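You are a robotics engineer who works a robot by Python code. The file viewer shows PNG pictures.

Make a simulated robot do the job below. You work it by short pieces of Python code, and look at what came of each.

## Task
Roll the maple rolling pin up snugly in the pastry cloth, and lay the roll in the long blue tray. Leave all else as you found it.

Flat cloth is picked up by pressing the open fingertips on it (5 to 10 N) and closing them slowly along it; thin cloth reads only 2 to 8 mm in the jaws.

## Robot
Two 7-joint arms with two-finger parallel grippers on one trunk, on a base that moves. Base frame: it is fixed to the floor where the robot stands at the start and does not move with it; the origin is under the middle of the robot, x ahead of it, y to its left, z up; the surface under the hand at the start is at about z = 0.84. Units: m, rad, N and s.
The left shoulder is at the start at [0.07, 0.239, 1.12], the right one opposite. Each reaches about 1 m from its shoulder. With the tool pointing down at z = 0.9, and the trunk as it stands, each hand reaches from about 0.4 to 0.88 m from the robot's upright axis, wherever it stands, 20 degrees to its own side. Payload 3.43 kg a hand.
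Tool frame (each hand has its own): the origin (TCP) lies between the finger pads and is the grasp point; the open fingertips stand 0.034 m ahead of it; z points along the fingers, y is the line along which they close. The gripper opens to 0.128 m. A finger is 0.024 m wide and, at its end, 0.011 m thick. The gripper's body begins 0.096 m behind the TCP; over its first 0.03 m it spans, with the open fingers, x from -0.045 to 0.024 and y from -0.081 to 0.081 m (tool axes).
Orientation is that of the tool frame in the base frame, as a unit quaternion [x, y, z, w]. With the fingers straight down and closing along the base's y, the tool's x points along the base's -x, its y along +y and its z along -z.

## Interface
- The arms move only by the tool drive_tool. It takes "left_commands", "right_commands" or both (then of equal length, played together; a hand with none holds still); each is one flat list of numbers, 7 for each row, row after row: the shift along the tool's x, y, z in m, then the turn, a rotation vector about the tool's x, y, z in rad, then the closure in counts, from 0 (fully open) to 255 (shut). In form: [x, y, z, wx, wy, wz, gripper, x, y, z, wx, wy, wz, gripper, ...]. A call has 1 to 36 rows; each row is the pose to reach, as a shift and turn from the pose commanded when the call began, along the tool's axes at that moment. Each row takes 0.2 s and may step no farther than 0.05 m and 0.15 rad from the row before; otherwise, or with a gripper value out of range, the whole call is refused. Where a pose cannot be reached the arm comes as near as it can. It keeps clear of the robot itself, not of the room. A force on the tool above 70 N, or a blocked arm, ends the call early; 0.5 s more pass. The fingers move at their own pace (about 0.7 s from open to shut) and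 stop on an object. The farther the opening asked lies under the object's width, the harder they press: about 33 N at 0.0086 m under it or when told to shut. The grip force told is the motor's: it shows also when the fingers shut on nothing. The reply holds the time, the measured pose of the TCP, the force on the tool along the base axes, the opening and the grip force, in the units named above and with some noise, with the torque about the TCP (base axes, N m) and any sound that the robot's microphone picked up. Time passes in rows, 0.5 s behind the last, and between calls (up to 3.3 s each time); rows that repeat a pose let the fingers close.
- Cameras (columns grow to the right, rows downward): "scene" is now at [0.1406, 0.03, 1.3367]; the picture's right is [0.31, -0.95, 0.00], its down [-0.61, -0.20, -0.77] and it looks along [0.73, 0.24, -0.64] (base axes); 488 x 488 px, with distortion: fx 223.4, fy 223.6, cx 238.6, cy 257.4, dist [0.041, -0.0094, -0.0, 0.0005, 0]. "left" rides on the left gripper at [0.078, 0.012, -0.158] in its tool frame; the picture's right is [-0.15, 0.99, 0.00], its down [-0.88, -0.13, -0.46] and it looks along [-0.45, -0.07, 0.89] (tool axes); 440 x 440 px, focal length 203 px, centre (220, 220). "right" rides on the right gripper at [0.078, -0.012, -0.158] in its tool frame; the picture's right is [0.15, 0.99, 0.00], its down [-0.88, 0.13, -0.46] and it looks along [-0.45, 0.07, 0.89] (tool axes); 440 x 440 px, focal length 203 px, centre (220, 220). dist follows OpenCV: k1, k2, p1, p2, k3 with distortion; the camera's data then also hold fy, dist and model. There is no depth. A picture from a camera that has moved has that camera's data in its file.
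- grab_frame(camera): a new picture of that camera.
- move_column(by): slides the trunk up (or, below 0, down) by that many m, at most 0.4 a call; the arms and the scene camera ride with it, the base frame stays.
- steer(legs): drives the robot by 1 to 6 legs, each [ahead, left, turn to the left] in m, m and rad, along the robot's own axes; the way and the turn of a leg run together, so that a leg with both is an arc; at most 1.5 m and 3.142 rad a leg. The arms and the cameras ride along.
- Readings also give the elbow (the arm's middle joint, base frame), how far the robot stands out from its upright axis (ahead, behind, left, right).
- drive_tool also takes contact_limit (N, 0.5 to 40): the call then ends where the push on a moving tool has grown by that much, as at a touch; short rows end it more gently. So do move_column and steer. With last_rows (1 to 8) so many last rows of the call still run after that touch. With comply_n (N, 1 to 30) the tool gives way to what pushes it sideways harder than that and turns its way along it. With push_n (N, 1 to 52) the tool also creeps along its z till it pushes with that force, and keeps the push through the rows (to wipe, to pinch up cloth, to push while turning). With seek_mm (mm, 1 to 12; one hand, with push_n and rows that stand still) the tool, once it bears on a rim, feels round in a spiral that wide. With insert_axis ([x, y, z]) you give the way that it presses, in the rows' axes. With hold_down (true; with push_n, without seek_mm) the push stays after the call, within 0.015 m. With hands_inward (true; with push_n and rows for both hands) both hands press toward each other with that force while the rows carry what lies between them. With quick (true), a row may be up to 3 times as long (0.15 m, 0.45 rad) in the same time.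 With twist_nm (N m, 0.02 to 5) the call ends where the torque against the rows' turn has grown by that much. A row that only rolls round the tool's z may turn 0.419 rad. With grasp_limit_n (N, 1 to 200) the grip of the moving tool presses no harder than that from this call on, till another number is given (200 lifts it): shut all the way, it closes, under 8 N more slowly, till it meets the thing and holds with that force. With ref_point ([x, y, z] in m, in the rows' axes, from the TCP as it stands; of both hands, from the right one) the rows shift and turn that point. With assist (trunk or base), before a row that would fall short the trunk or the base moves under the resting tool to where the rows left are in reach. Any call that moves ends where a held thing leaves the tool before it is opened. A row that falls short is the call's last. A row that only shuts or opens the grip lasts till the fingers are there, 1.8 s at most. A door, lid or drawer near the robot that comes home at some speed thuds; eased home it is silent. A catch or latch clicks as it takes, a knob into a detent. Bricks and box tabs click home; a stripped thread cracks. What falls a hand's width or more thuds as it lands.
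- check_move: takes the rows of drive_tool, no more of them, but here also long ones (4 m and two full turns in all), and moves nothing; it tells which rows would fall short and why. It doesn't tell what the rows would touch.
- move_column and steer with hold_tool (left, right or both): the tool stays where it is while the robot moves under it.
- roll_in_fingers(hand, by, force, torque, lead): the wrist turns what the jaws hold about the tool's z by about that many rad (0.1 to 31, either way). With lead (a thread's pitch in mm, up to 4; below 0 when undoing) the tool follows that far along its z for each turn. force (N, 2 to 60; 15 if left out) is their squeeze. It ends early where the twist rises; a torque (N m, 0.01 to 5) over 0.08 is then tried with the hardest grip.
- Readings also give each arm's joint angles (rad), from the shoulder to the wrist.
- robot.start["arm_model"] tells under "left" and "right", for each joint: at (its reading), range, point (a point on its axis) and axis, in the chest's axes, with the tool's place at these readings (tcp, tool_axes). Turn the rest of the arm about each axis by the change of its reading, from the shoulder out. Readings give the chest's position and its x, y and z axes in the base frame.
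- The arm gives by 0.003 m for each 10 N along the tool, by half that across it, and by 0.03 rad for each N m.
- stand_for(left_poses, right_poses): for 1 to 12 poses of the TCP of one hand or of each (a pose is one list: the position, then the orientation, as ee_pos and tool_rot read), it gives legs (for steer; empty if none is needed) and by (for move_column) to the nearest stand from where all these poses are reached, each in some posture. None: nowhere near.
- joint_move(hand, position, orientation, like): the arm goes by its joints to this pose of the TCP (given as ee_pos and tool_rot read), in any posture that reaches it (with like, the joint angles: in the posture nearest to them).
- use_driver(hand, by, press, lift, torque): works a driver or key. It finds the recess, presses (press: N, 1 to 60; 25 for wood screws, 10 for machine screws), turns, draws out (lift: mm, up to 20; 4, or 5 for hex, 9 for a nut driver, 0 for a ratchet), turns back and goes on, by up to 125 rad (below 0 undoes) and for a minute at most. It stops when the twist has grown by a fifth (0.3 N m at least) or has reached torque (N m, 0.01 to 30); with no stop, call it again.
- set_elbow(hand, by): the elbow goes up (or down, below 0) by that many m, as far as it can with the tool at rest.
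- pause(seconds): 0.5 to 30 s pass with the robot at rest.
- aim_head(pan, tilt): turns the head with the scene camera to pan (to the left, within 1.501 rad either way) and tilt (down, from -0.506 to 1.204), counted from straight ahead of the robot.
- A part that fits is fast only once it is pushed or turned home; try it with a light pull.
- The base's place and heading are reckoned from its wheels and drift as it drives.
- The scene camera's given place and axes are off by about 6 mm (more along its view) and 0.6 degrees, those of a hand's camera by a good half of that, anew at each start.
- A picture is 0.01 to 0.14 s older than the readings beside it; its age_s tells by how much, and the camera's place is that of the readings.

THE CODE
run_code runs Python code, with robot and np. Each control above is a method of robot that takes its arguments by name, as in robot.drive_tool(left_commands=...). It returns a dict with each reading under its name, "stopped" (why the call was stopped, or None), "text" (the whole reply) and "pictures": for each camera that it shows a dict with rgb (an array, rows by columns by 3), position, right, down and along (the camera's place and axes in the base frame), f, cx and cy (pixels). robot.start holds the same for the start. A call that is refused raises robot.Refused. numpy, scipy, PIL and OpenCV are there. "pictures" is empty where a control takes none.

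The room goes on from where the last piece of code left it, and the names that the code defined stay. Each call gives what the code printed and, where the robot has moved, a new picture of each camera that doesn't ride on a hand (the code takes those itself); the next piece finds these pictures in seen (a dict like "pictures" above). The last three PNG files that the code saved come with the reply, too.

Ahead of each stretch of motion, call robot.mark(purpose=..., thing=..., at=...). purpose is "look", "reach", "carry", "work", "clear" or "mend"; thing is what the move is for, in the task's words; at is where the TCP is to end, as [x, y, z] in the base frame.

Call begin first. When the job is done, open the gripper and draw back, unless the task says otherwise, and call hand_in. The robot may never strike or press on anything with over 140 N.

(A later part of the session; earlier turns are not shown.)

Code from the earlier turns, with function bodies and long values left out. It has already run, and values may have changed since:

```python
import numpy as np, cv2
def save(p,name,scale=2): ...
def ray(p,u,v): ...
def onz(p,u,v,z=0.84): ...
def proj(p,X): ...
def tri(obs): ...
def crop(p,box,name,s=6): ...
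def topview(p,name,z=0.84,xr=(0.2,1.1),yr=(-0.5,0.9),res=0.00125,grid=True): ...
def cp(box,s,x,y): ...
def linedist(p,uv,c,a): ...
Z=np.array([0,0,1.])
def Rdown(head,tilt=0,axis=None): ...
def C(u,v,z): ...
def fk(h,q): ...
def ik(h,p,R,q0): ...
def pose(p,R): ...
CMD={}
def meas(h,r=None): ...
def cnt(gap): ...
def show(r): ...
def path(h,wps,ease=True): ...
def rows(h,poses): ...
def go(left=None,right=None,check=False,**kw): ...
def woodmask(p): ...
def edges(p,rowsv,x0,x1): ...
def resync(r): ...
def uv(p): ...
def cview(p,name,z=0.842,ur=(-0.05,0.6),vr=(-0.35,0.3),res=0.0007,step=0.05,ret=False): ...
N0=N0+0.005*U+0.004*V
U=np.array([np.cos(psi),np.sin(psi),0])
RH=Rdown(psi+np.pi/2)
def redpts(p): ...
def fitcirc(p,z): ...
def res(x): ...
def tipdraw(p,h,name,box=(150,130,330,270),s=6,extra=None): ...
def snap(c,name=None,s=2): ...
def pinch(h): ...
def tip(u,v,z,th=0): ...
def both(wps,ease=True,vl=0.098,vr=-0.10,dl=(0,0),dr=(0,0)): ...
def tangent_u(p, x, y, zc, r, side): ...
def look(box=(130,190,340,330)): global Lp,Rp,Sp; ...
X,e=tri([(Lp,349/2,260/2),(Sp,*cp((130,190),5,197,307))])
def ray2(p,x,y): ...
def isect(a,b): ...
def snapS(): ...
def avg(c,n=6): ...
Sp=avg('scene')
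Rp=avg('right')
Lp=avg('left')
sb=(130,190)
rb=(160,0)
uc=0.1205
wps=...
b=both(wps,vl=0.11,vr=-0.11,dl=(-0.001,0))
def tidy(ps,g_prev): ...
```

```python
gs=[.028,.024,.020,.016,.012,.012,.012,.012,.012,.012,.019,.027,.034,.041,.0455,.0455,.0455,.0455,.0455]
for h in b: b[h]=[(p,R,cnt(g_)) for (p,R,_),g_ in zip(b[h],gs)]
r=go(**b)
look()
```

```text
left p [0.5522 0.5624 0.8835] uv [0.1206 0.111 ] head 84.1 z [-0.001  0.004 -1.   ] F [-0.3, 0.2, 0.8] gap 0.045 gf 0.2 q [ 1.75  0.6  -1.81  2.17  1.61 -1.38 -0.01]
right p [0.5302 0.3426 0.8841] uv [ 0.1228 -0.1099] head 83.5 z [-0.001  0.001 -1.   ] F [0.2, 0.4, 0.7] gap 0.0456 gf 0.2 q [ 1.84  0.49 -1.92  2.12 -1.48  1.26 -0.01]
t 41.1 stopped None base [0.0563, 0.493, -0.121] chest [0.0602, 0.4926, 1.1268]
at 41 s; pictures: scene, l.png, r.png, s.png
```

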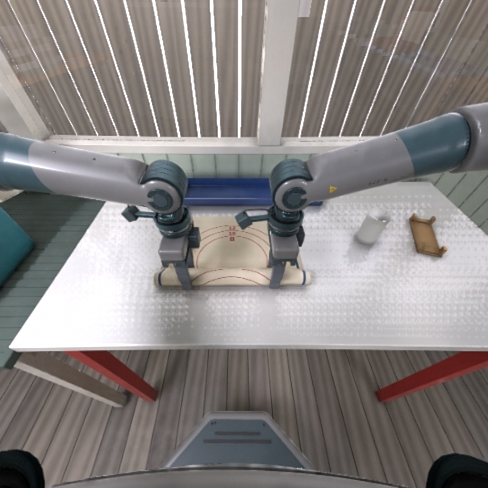

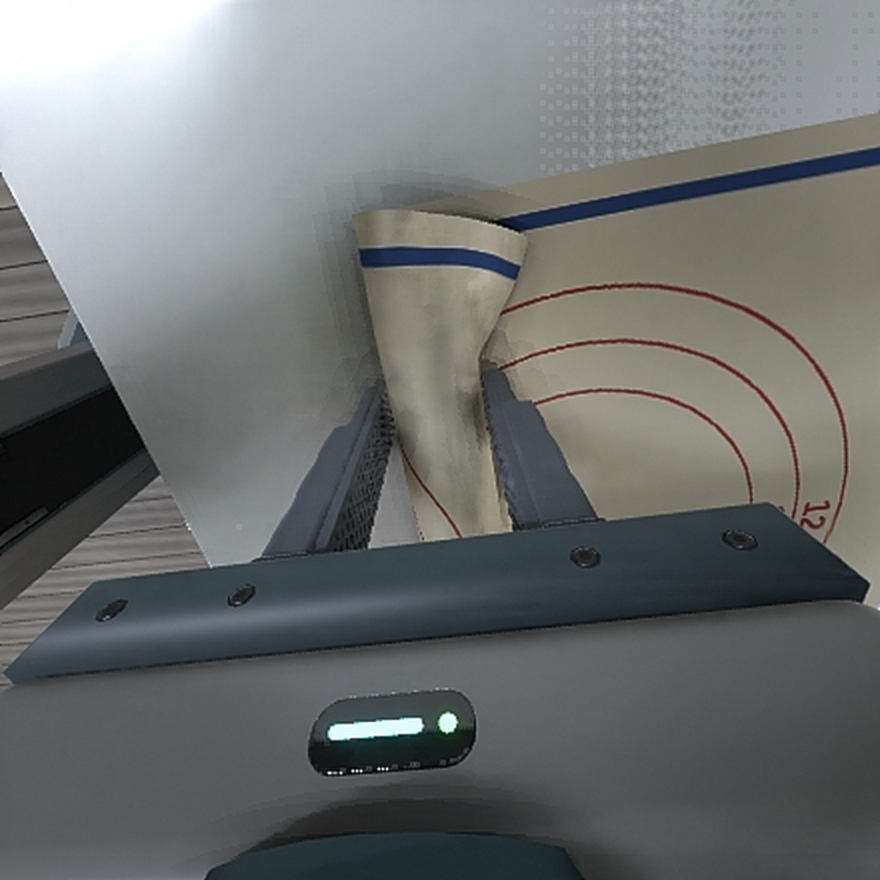

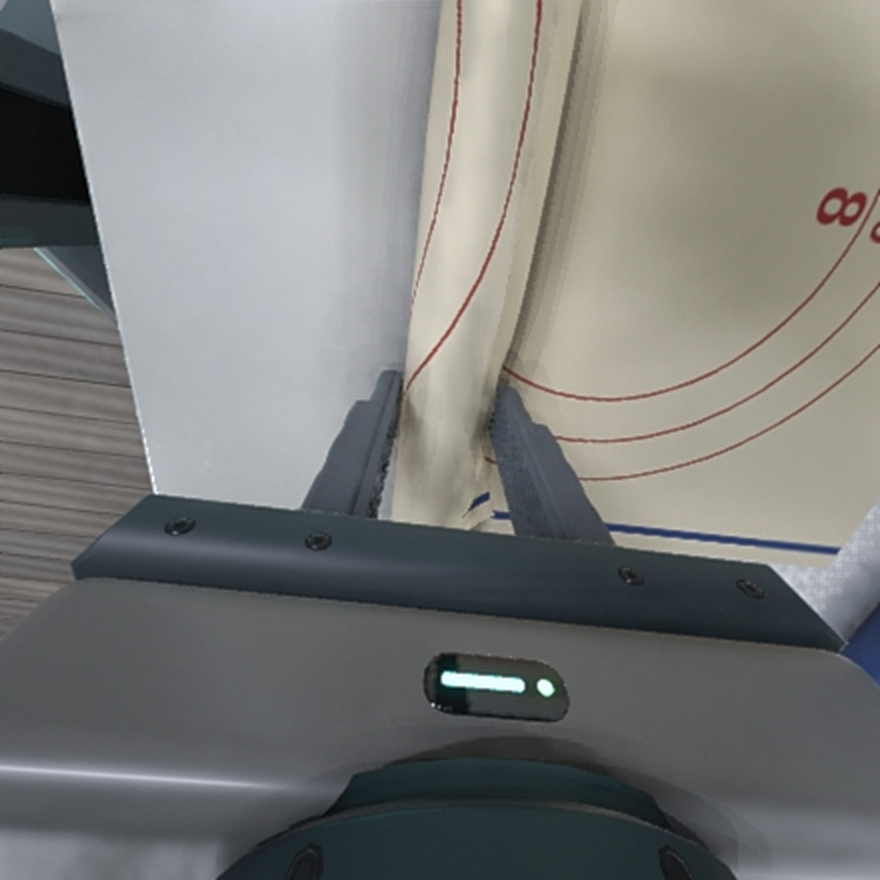

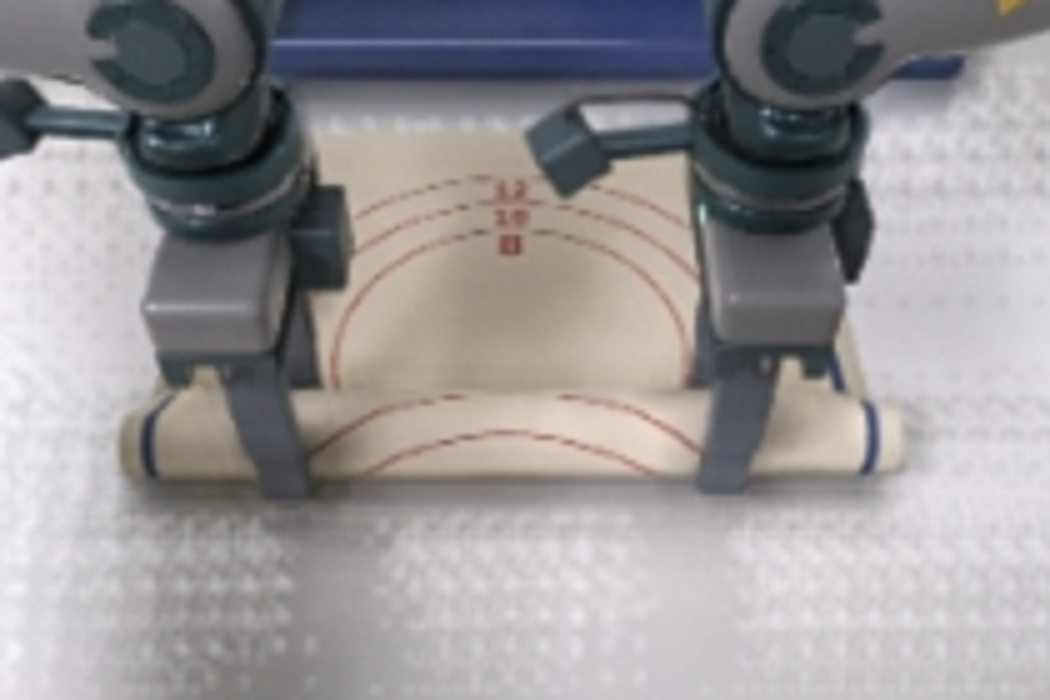

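```python
def around(uc,zc,d,th): 
    t=np.radians(th); return uc-d*np.sin(t), zc-d*np.cos(t)
zc=0.862; d=0.0065
wps=[(2,uc,zc-d,0,cnt(0.0455)),(3,uc,zc-d,0,cnt(0.0395)),(4,uc,zc-d,0,cnt(0.0395))]
for n,th in [(5,3),(6,8),(7,15),(8,22),(9,28),(10,31)]:
    wps.append((n,*around(uc+0.0215*np.radians(th)+0.002*th/31,zc+0.001*th/31,d,th),th,cnt(0.0395)))
robot.mark(purpose='work',thing='maple rolling pin and pastry cloth',at=list(tip(wps[-1][1],-0.11,wps[-1][2],31)[0]))
b=both(wps,ease=False,vl=0.11,vr=-0.11,dl=(-0.0005,0.0005),dr=(-0.001,0)); r=go(**b)
look()
```

```text
left p [0.5799 0.559  0.8874] uv [0.1485 0.1107] head 83.8 z [-0.512  0.06  -0.857] F [0.8, 3.1, 1.0] gap 0.0434 gf 14.1 q [ 1.65  0.5  -1.77  1.65  2.11 -1.64 -0.45]
right p [0.5572 0.3396 0.8886] uv [ 0.15   -0.1099] head 83.5 z [-0.513  0.057 -0.857] F [-0.5, -4.1, 2.9] gap 0.0431 gf 13.6 q [ 1.71  0.4  -1.87  1.6  -0.96  1.56 -0.48]
t 44.3 stopped None base [0.0562, 0.493, -0.121] chest [0.0615, 0.4919, 1.1251]
at 44 s; pictures: scene, l.png, r.png, s.png
```

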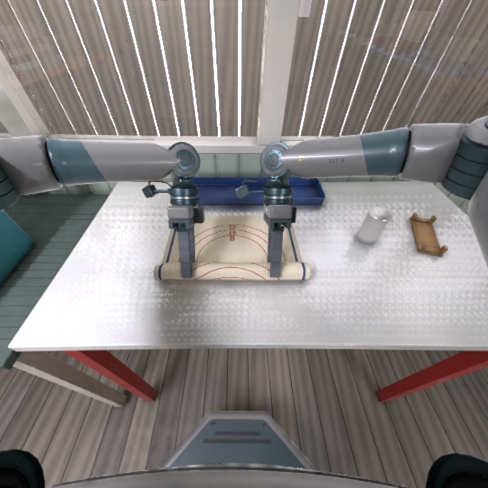

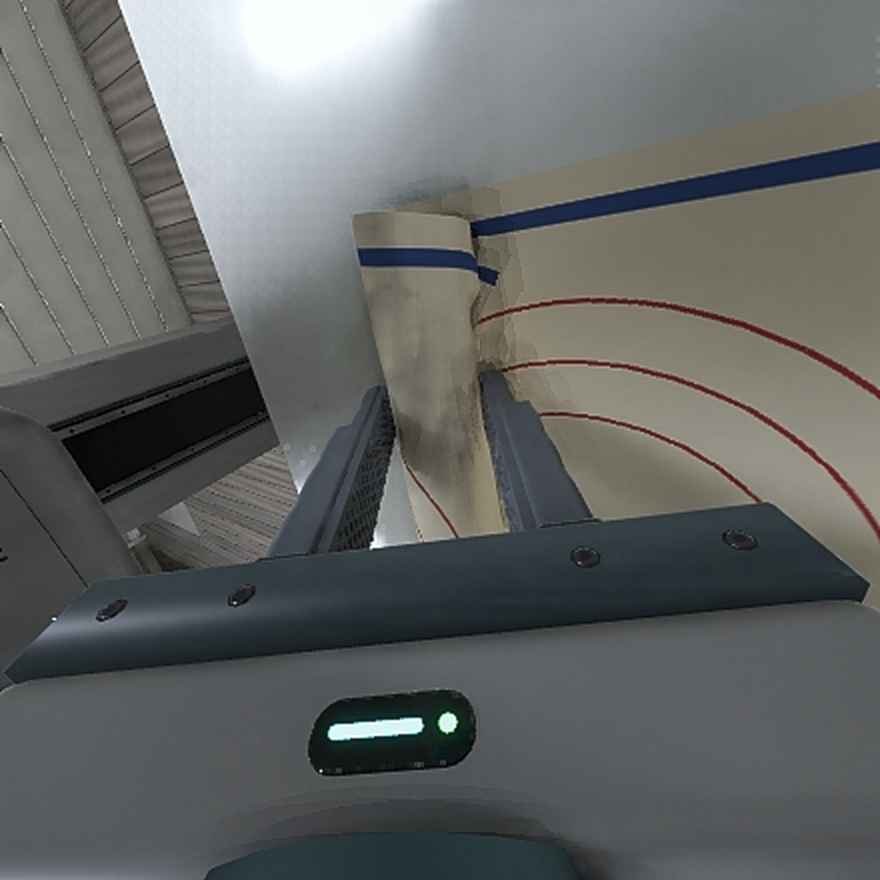

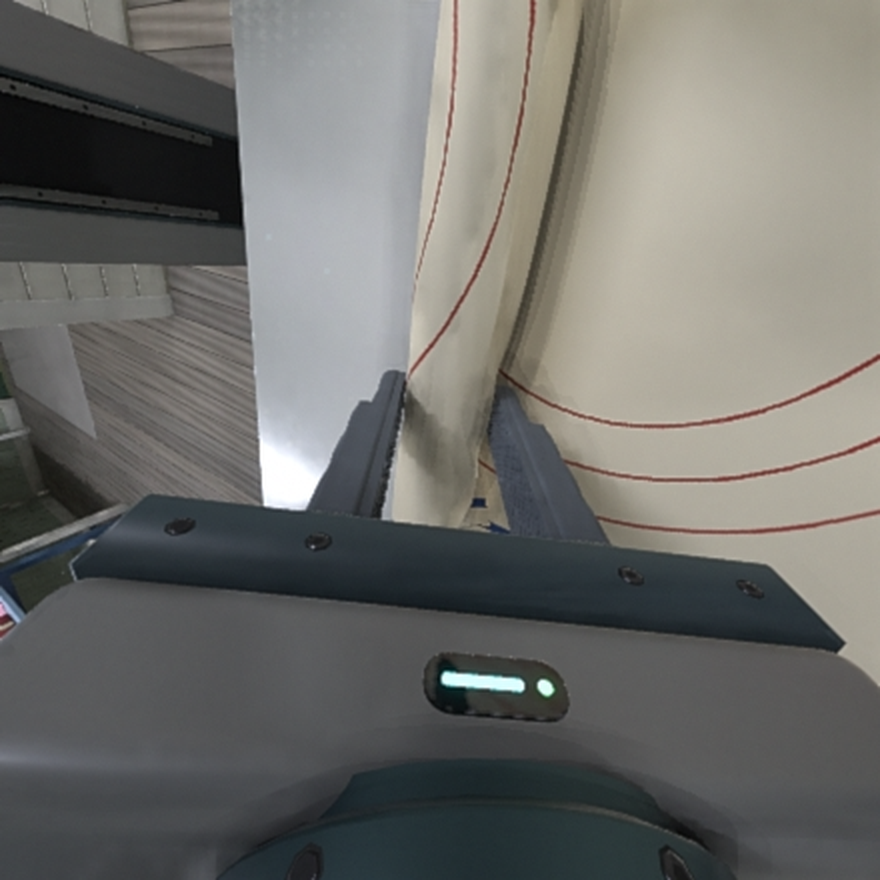

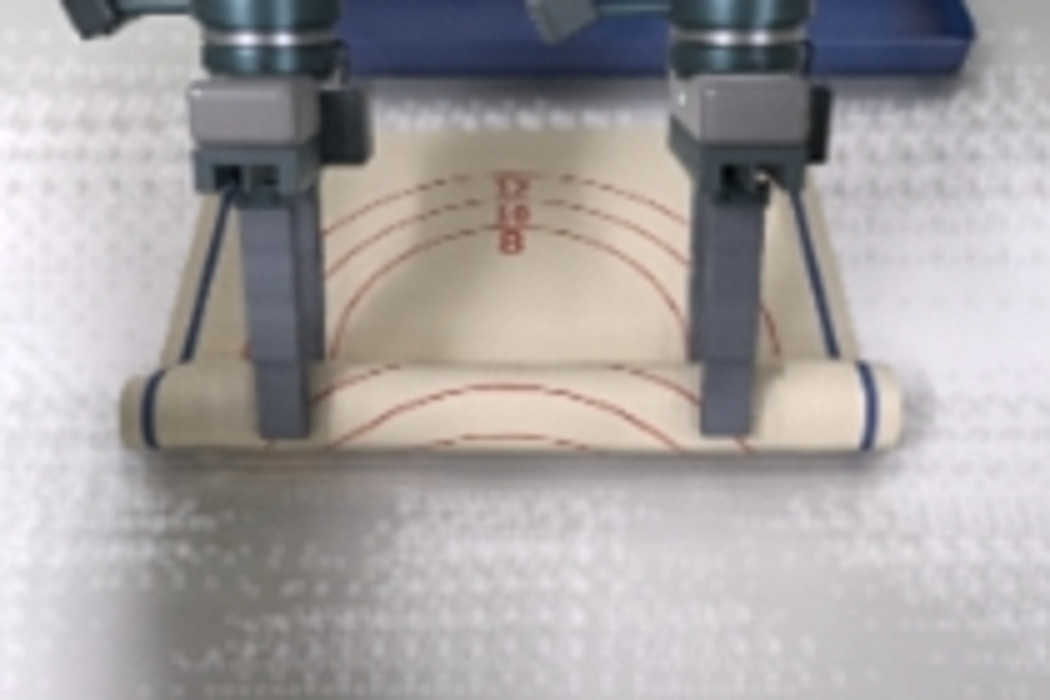

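```python
Lp=avg('left'); Rp=avg('right')
crop(Lp,(165,85,275,205),'a.png',9); crop(Rp,(195,200,275,275),'b.png',11); crop(Rp,(200,0,320,200),'c.png',5)
print(uv(onz(Lp,497/2,277/2,0.842)), [uv(onz(Rp,x/2,y/2,0.842)) for x,y in [(582,10),(555,200),(525,310)]])
```

```text
[0.162 0.166 0.842] [array([0.1553, 0.0427, 0.842 ]), array([ 0.1614, -0.0153,  0.842 ]), array([ 0.1592, -0.06  ,  0.842 ])]
at 44 s; pictures: a.png, b.png, c.png
```

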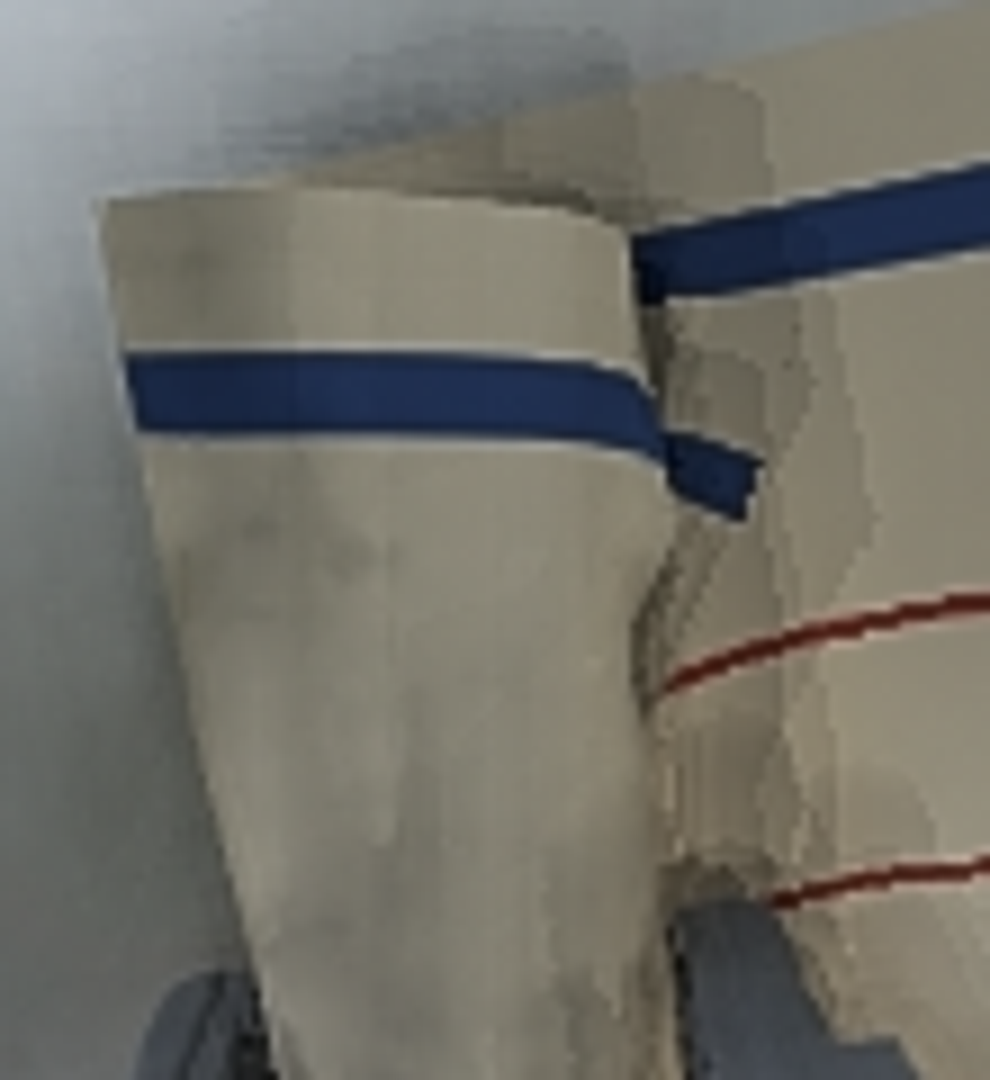

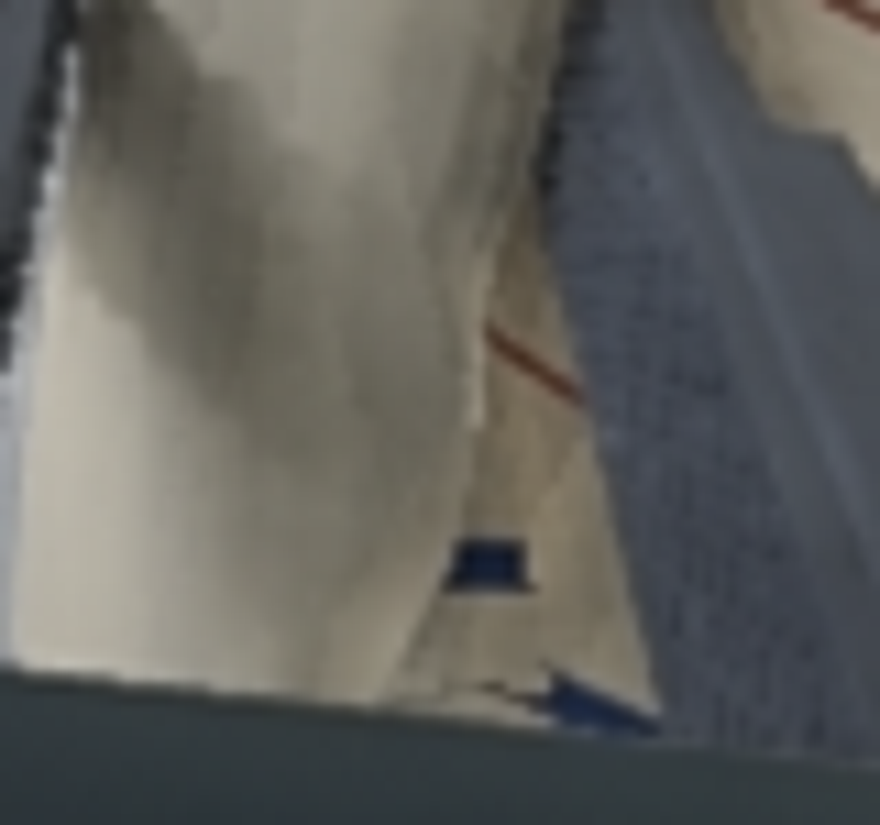

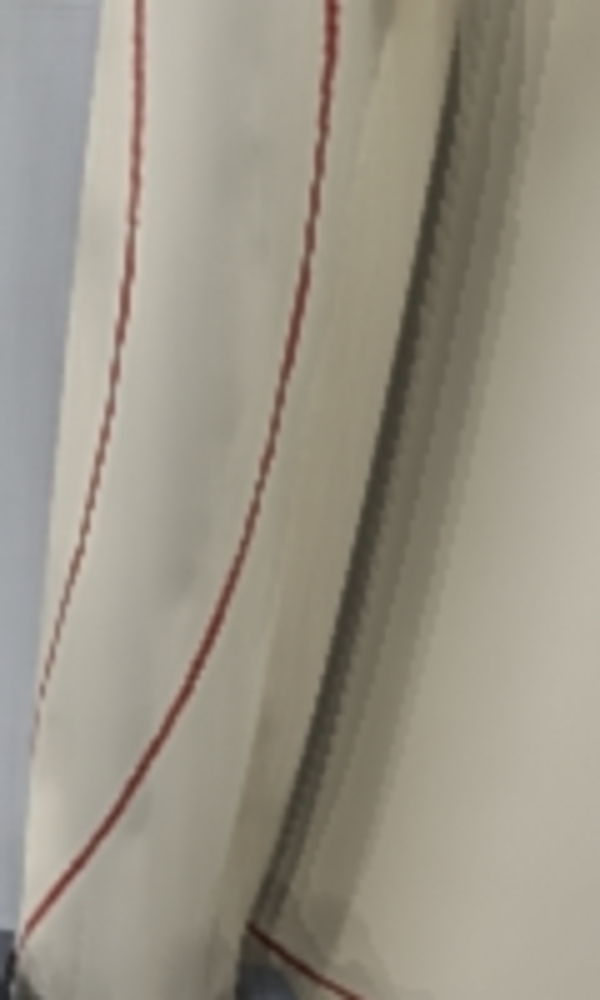

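```python
GS=cnt(0.018)
uc=0.1338
wps=[(1,*around(uc,0.8635,d,31),31,cnt(0.047)),(2,*around(uc,0.864,d-0.003,30),30,cnt(0.051)),(4,*around(uc,0.864,-0.018,22),22,cnt(0.051)),
     (6,0.132,0.893,11,cnt(0.040)),(10,uc-0.028,0.888,0,GS)]
robot.mark(purpose='reach',thing='the roll',at=list(tip(uc-0.028,-0.11,0.888,0)[0]))
b=both(wps,vl=0.11,vr=-0.11)
gs=[.047,.051,.051,.051,.046,.039,.032,.025,.018,.018]
for h in b: b[h]=[(p,R,cnt(g_)) for (p,R,_),g_ in zip(b[h],gs)]
r=go(**b)
look()
```

```text
left p [0.5392 0.5648 0.9206] uv [0.1074 0.112 ] head 84.1 z [ 0.006  0.003 -1.   ] F [0.4, 0.8, -0.2] gap 0.0178 gf 0.1 q [ 1.83  0.61 -1.79  2.2   1.7  -1.4   0.  ]
right p [0.516  0.3453 0.9218] uv [ 0.1084 -0.1087] head 83.5 z [ 0.  0. -1.] F [0.1, -0.1, -0.2] gap 0.0179 gf 0.0 q [ 1.92  0.49 -1.9   2.16 -1.4   1.28  0.01]
t 46.8 stopped None base [0.0562, 0.493, -0.121] chest [0.0612, 0.493, 1.1256]
at 47 s; pictures: scene, l.png, r.png, s.png
```

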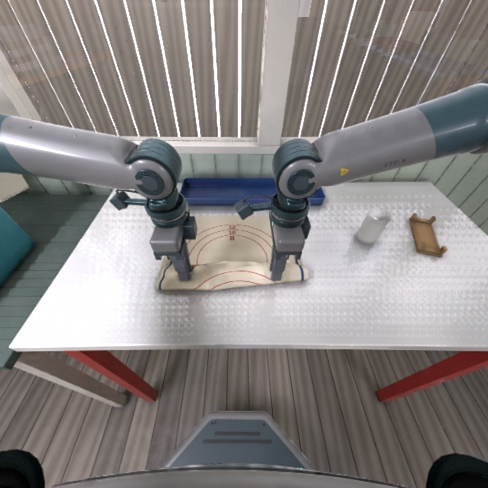

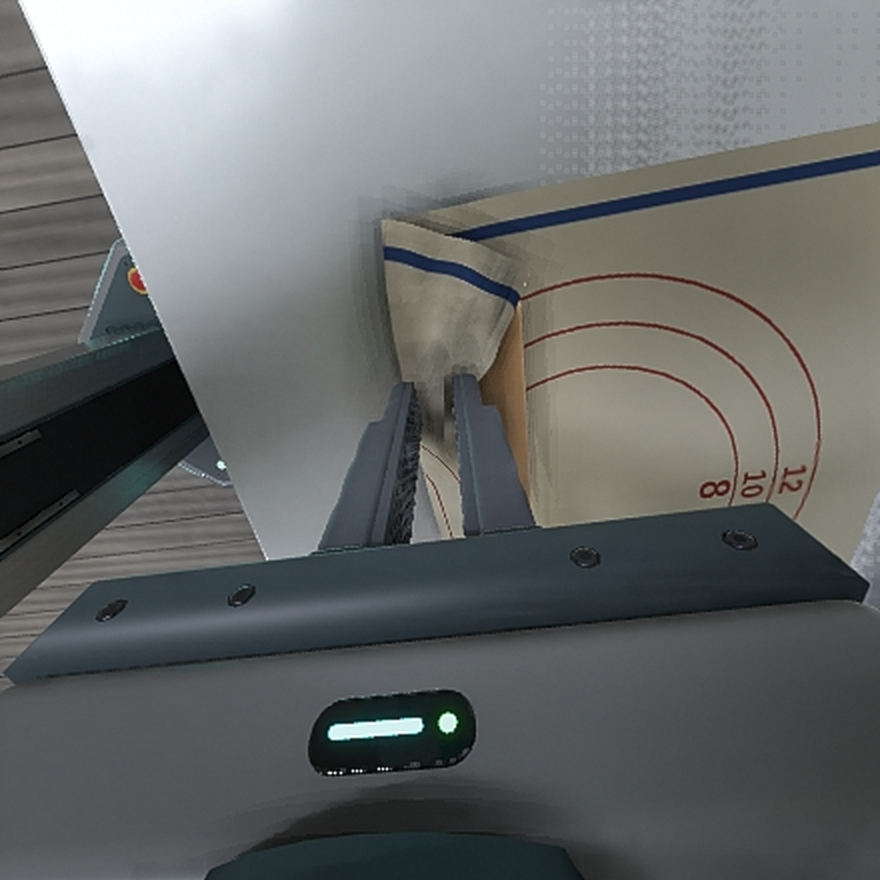

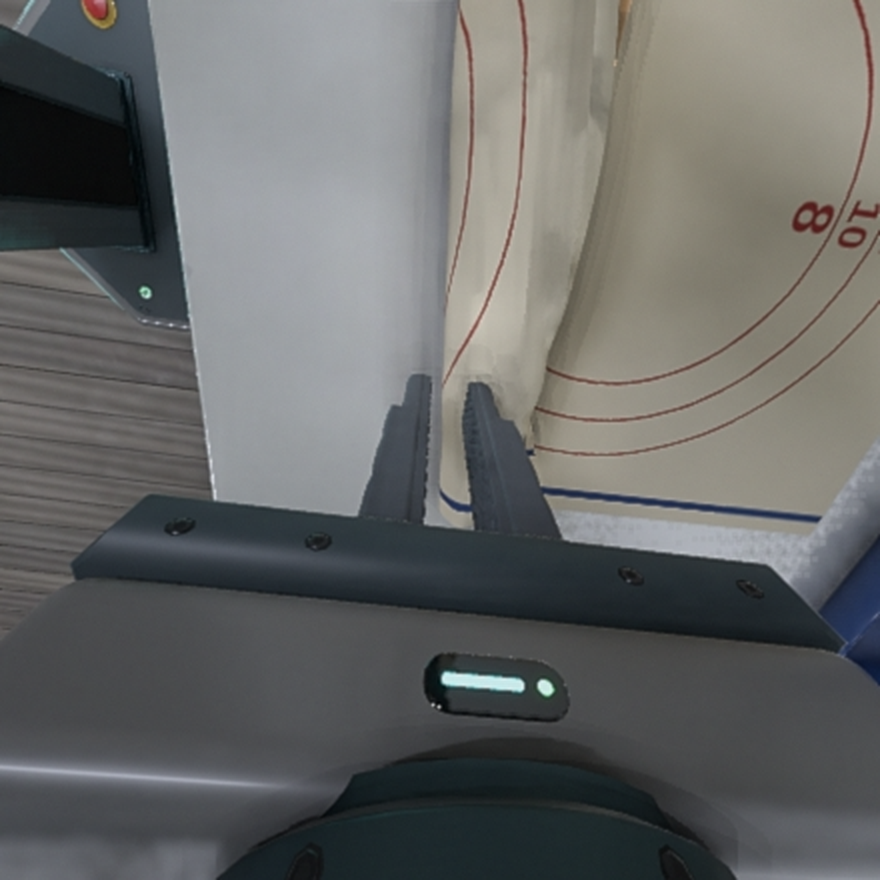

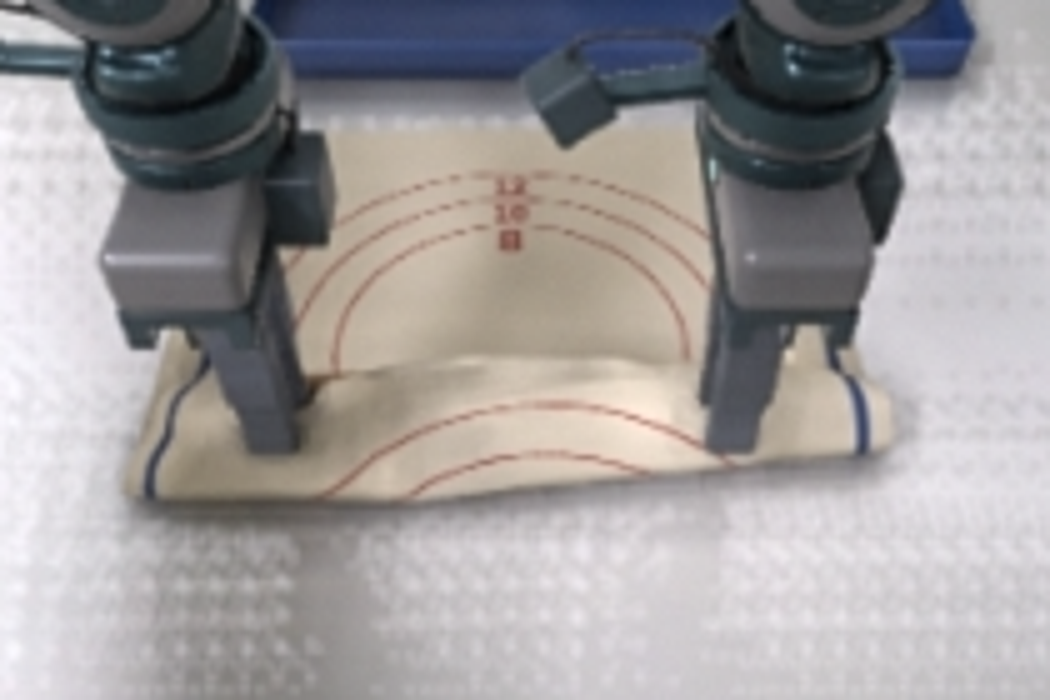

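```python
Lp=avg('left'); Rp=avg('right'); Sp=avg('scene')
crop(Lp,(175,90,285,275),'a.png',6); crop(Rp,(200,0,340,270),'b.png',4); crop(Sp,(145,245,320,300),'s.png',7)
print('pin L',[tangent_u(Lp,x/2-.5,y/2-.5,0.8617,0.0206,1) for x,y in [(521,310),(525,400),(527,490)]])
print('pin R',[tangent_u(Rp,x/2-.5,y/2-.5,0.8617,0.0206,1) for x,y in [(631,3),(622,50)]])
print('back R',[(tangent_u(Rp,x/2-.5,y/2-.5,0.8617,0.0216,-1),uv(onz(Rp,x/2,y/2,0.86))[1]) for x,y in [(458,20),(450,200),(443,380),(440,480)]])
print('back L',[(tangent_u(Lp,x/2-.5,y/2-.5,0.8617,0.0216,-1),uv(onz(Lp,x/2,y/2,0.86))[1]) for x,y in [(382,225),(387,300),(400,375)]])
```

```text
pin L [np.float64(0.1354), np.float64(0.1354), np.float64(0.1341)]
pin R [np.float64(0.1355), np.float64(0.1367)]
back R [(np.float64(0.1122), np.float64(0.0446)), (np.float64(0.1181), np.float64(-0.0176)), (np.float64(0.1272), np.float64(-0.106)), (np.float64(0.1347), np.float64(-0.1735))]
back L [(np.float64(0.1144), np.float64(0.1932)), (np.float64(0.1102), np.float64(0.159)), (np.float64(0.1097), np.float64(0.1182))]
at 47 s; pictures: a.png, b.png, s.png
```

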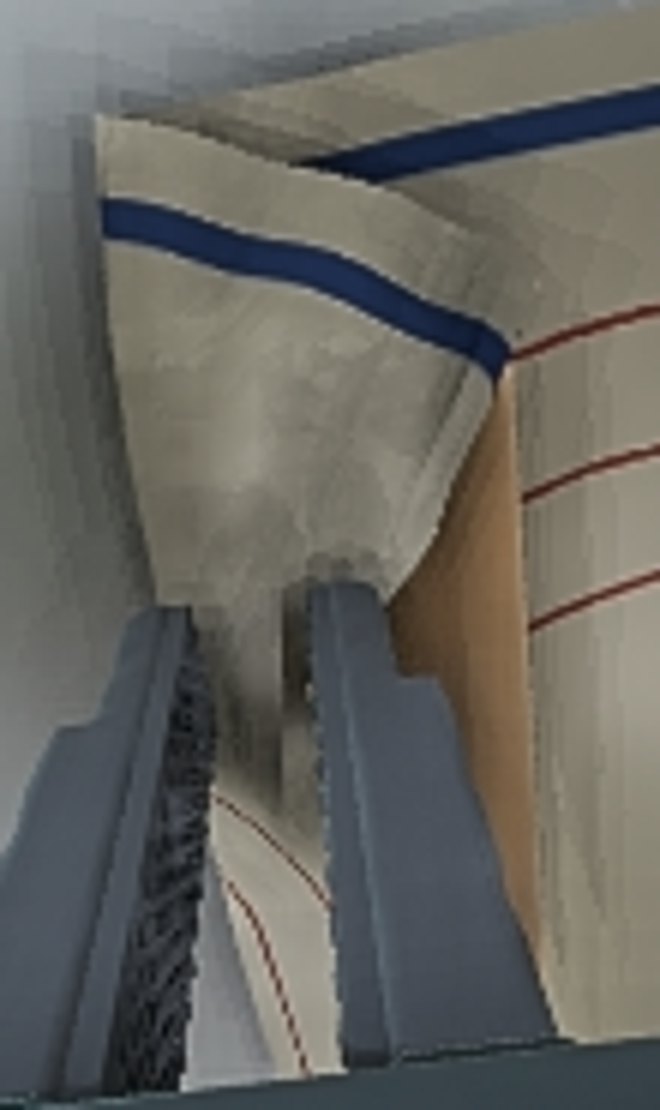

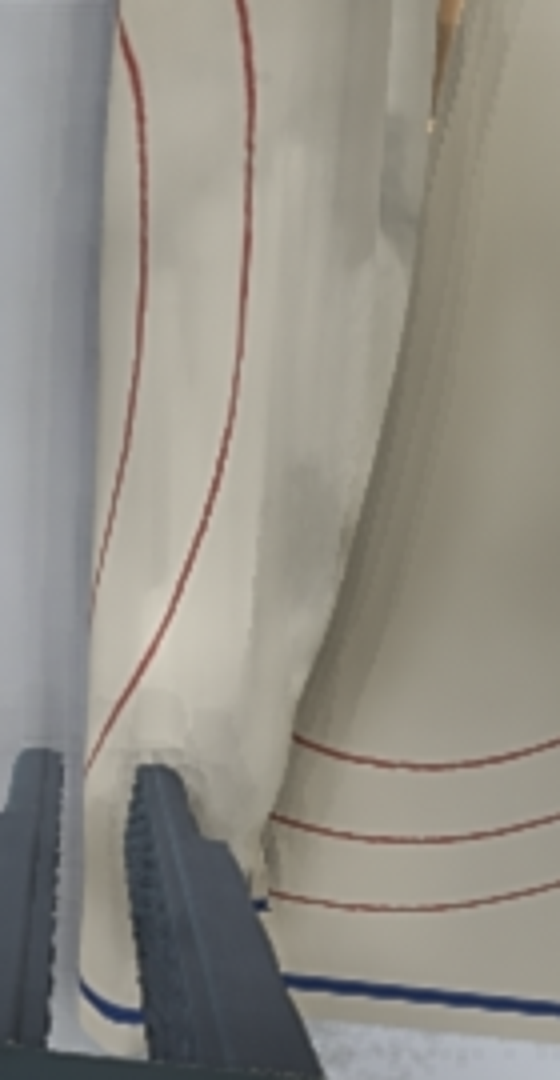

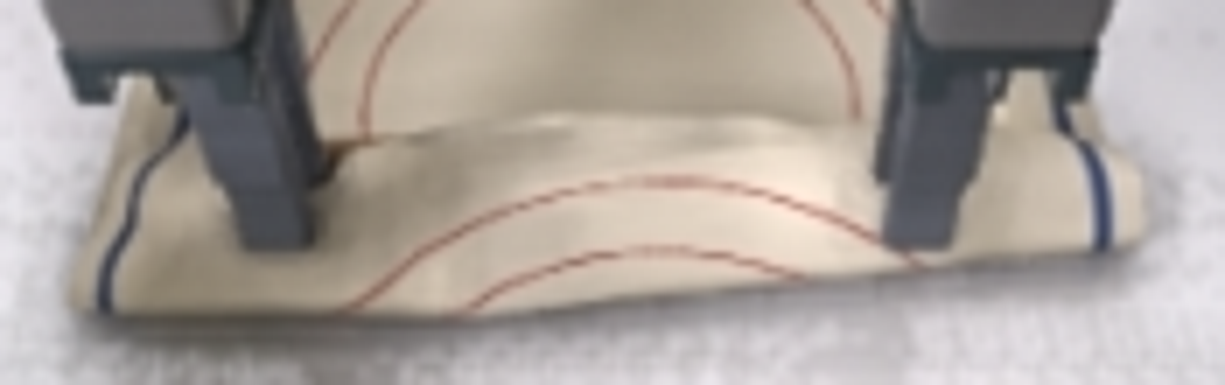

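```python
def profile(x,R,gap,ri=0.0015,ro=0.004):
    """fingertip height above the roll's centre, and contact angle, for hand offset x"""
    best=(-1,0)
    for sg in (-1,1):
        a_,b_=sg*(gap/2+ri),sg*(gap/2+0.011-ro)
        lo,hi=min(a_,b_),max(a_,b_)
        if lo+x<=0<=hi+x: c=(R,0.0)
        else:
            c=(-1,0)
            for cx,rr in ((a_,ri),(b_,ro)):
                s=(cx+x)/(R+rr)
                if abs(s)<1:
                    h_=(R+rr)*np.sqrt(1-s*s)-rr
                    if h_>c[0]: c=(h_,np.arcsin(s))
        if c[0]>best[0]: best=c
    return best
ZC=0.8617; uc=0.135
robot.mark(purpose='mend',thing='pastry cloth',at=list(tip(uc,-0.11,0.88,0)[0]))
r=go(right=path('right',[(3,*tip(uc-0.003,-0.11,0.8865),GS),(6,*tip(uc-0.001,-0.11,0.879),GS),(8,*tip(uc-0.001,-0.11,0.879),GS)]))
print(r.get('right_mean force'))
```

```text
left p [0.539  0.5647 0.9204] uv [0.1072 0.1119] head 84.1 z [ 0.003  0.003 -1.   ] F [-0.2, 1.2, -0.3] gap 0.0178 gf 0.0 q [ 1.83  0.61 -1.79  2.2   1.7  -1.4   0.  ]
right p [0.5437 0.3411 0.9152] uv [ 0.1364 -0.1099] head 83.5 z [ 0.004 -0.002 -1.   ] F [1.4, -2.0, 8.2] gap 0.0183 gf 1.2 q [ 1.9   0.49 -1.9   2.08 -1.4   1.29 -0.06]
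t 48.8 stopped None base [0.0563, 0.493, -0.121] chest [0.0612, 0.4928, 1.1257]
[1.35, -1.06, 7.52]
at 49 s; pictures: scene
```

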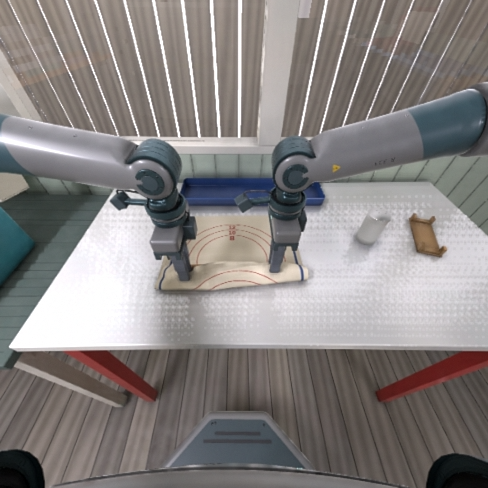

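```python
p0=CMD['left'][0]; x0=0.1072-0.135; Rr_=0.0218
h0=profile(x0,Rr_,0.018)[0]
ps=[(p0-0.002*Z,RH,GS)]*3
for x in np.linspace(x0,0.031,13)[1:]:
    ps.append((p0+U*(x-x0)+Z*(profile(x,Rr_,0.018)[0]-h0-0.002),RH,GS))
print(np.round([q[0][2] for q in ps],4))
robot.mark(purpose='mend',thing='pastry cloth',at=list(ps[-1][0]))
r=go(left=ps,push_n=2.5)
look()
```

```text
[0.92   0.92   0.92   0.9219 0.9228 0.9229 0.9227 0.9217 0.9211 0.9225
 0.9229 0.9229 0.9223 0.9208 0.918 ]
left p [0.5982 0.5581 0.9139] uv [0.1668 0.1118] head 84.1 z [-0.001  0.004 -1.   ] F [0.4, -0.5, 1.6] gap 0.0178 gf 0.1 q [ 1.79  0.59 -1.79  2.02  1.7  -1.42 -0.16]
right p [0.5436 0.3421 0.9153] uv [ 0.1362 -0.1089] head 83.5 z [ 0.004 -0.002 -1.   ] F [1.1, -0.6, 7.4] gap 0.0184 gf 2.0 q [ 1.9   0.49 -1.9   2.08 -1.4   1.29 -0.06]
t 52.3 stopped None base [0.0562, 0.493, -0.121] chest [0.0612, 0.4928, 1.1256]
at 52 s; pictures: scene, l.png, r.png, s.png
```

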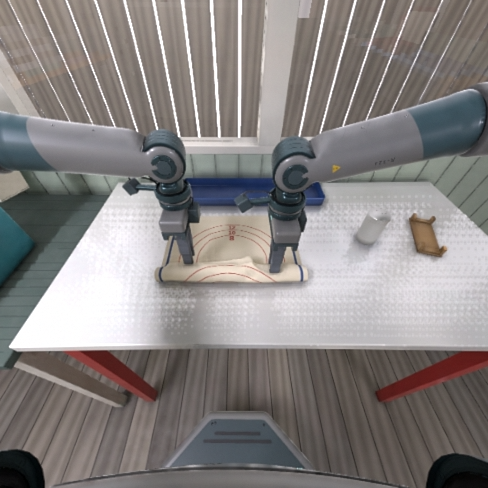

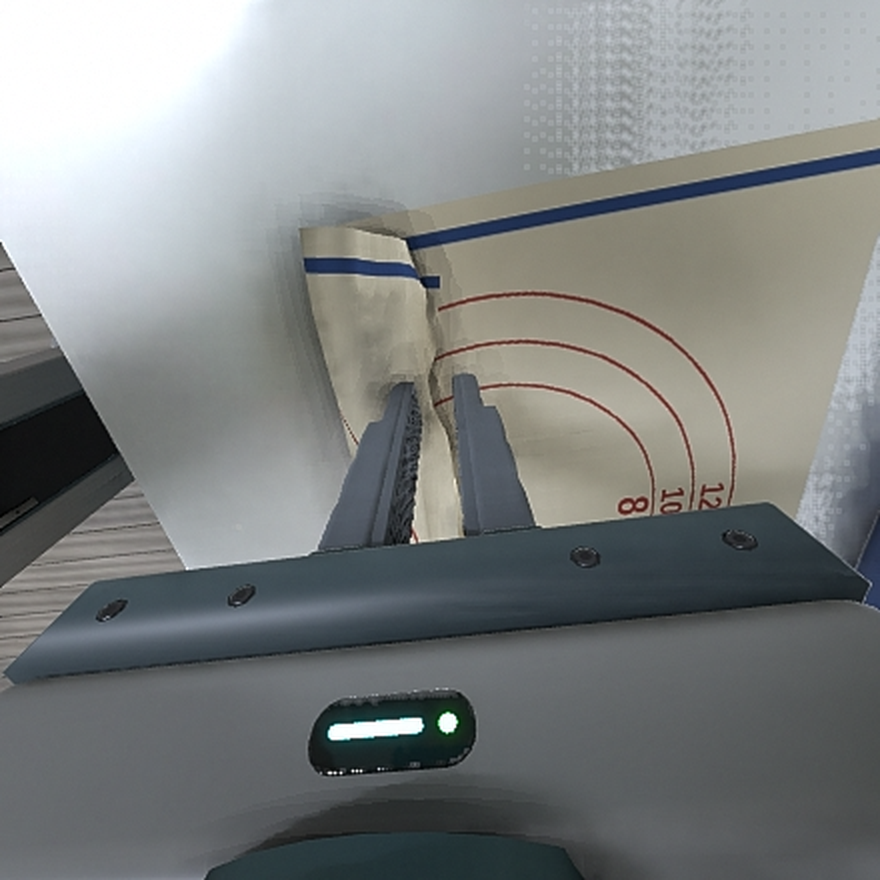

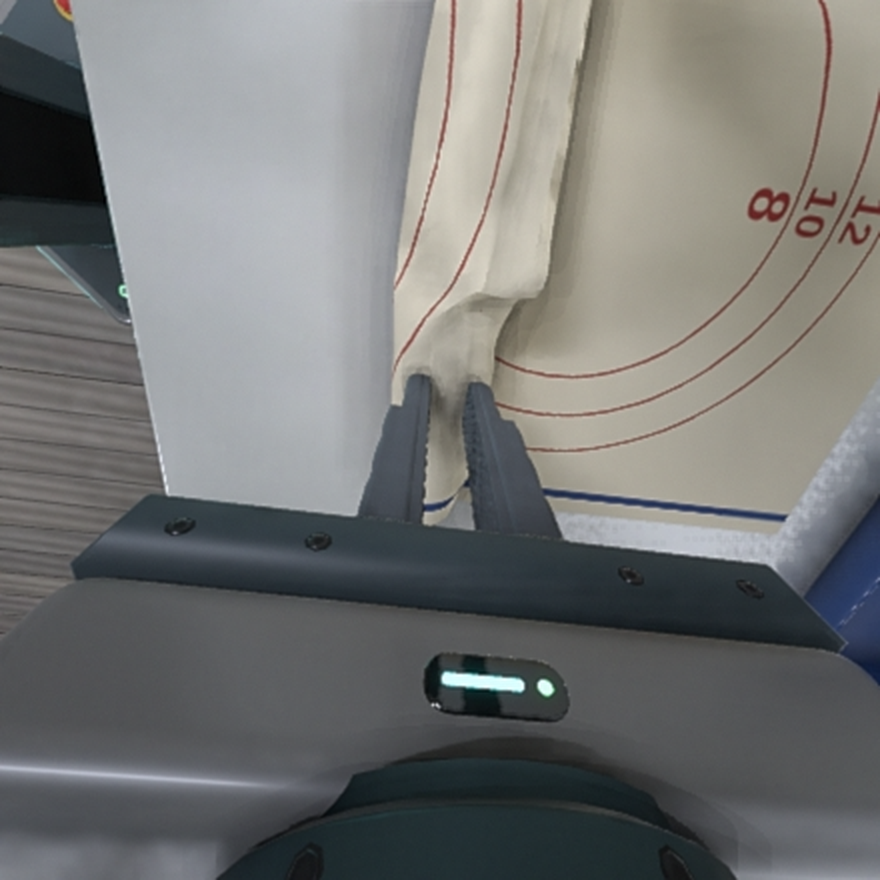

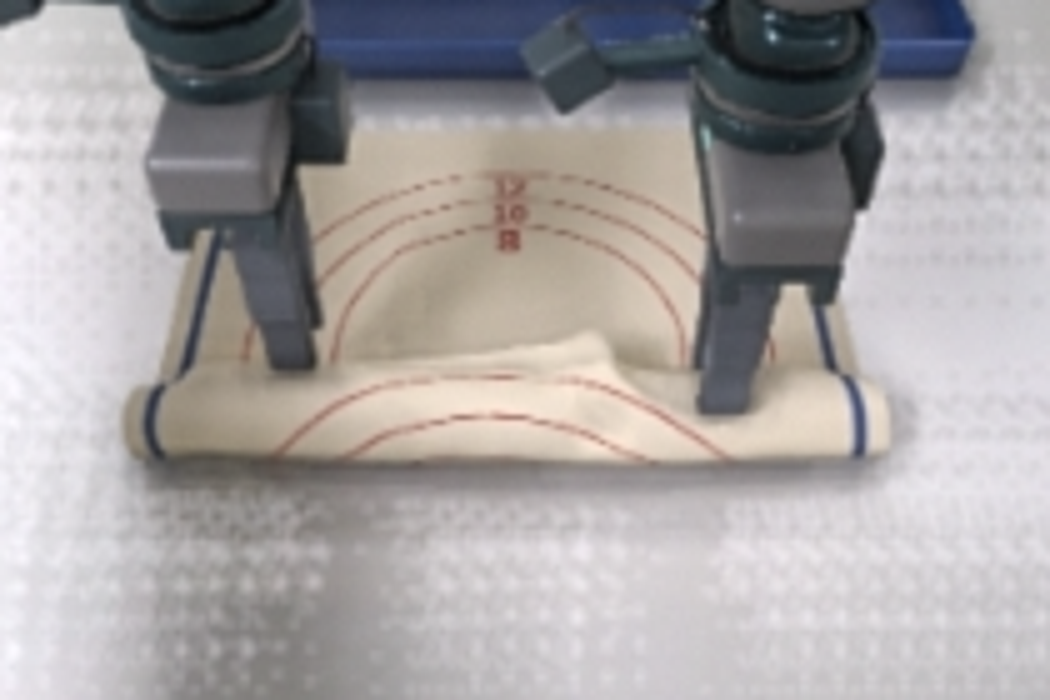

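```python
robot.mark(purpose='mend',thing='pastry cloth',at=list(tip(0.135,-0.05,0.903,0)[0]))
r=go(right=path('right',[(3,*tip(0.135,-0.11,0.899),GS),(7,*tip(0.135,-0.05,0.905),GS)]))
look()
```

```text
left p [0.5983 0.5581 0.9135] uv [0.1669 0.1118] head 84.1 z [ 0.002  0.004 -1.   ] F [-1.0, -0.9, 0.7] gap 0.0178 gf 0.0 q [ 1.79  0.59 -1.78  2.02  1.7  -1.42 -0.15]
right p [0.5507 0.4006 0.9374] uv [ 0.1368 -0.05  ] head 83.5 z [-0.001 -0.001 -1.   ] F [-0.2, -0.7, 1.0] gap 0.0181 gf 0.0 q [ 1.92  0.35 -1.85  1.99 -1.33  1.3  -0.02]
t 54.2 stopped None base [0.0562, 0.493, -0.121] chest [0.0617, 0.4923, 1.1239]
at 55 s; pictures: scene, l.png, r.png, s.png
```

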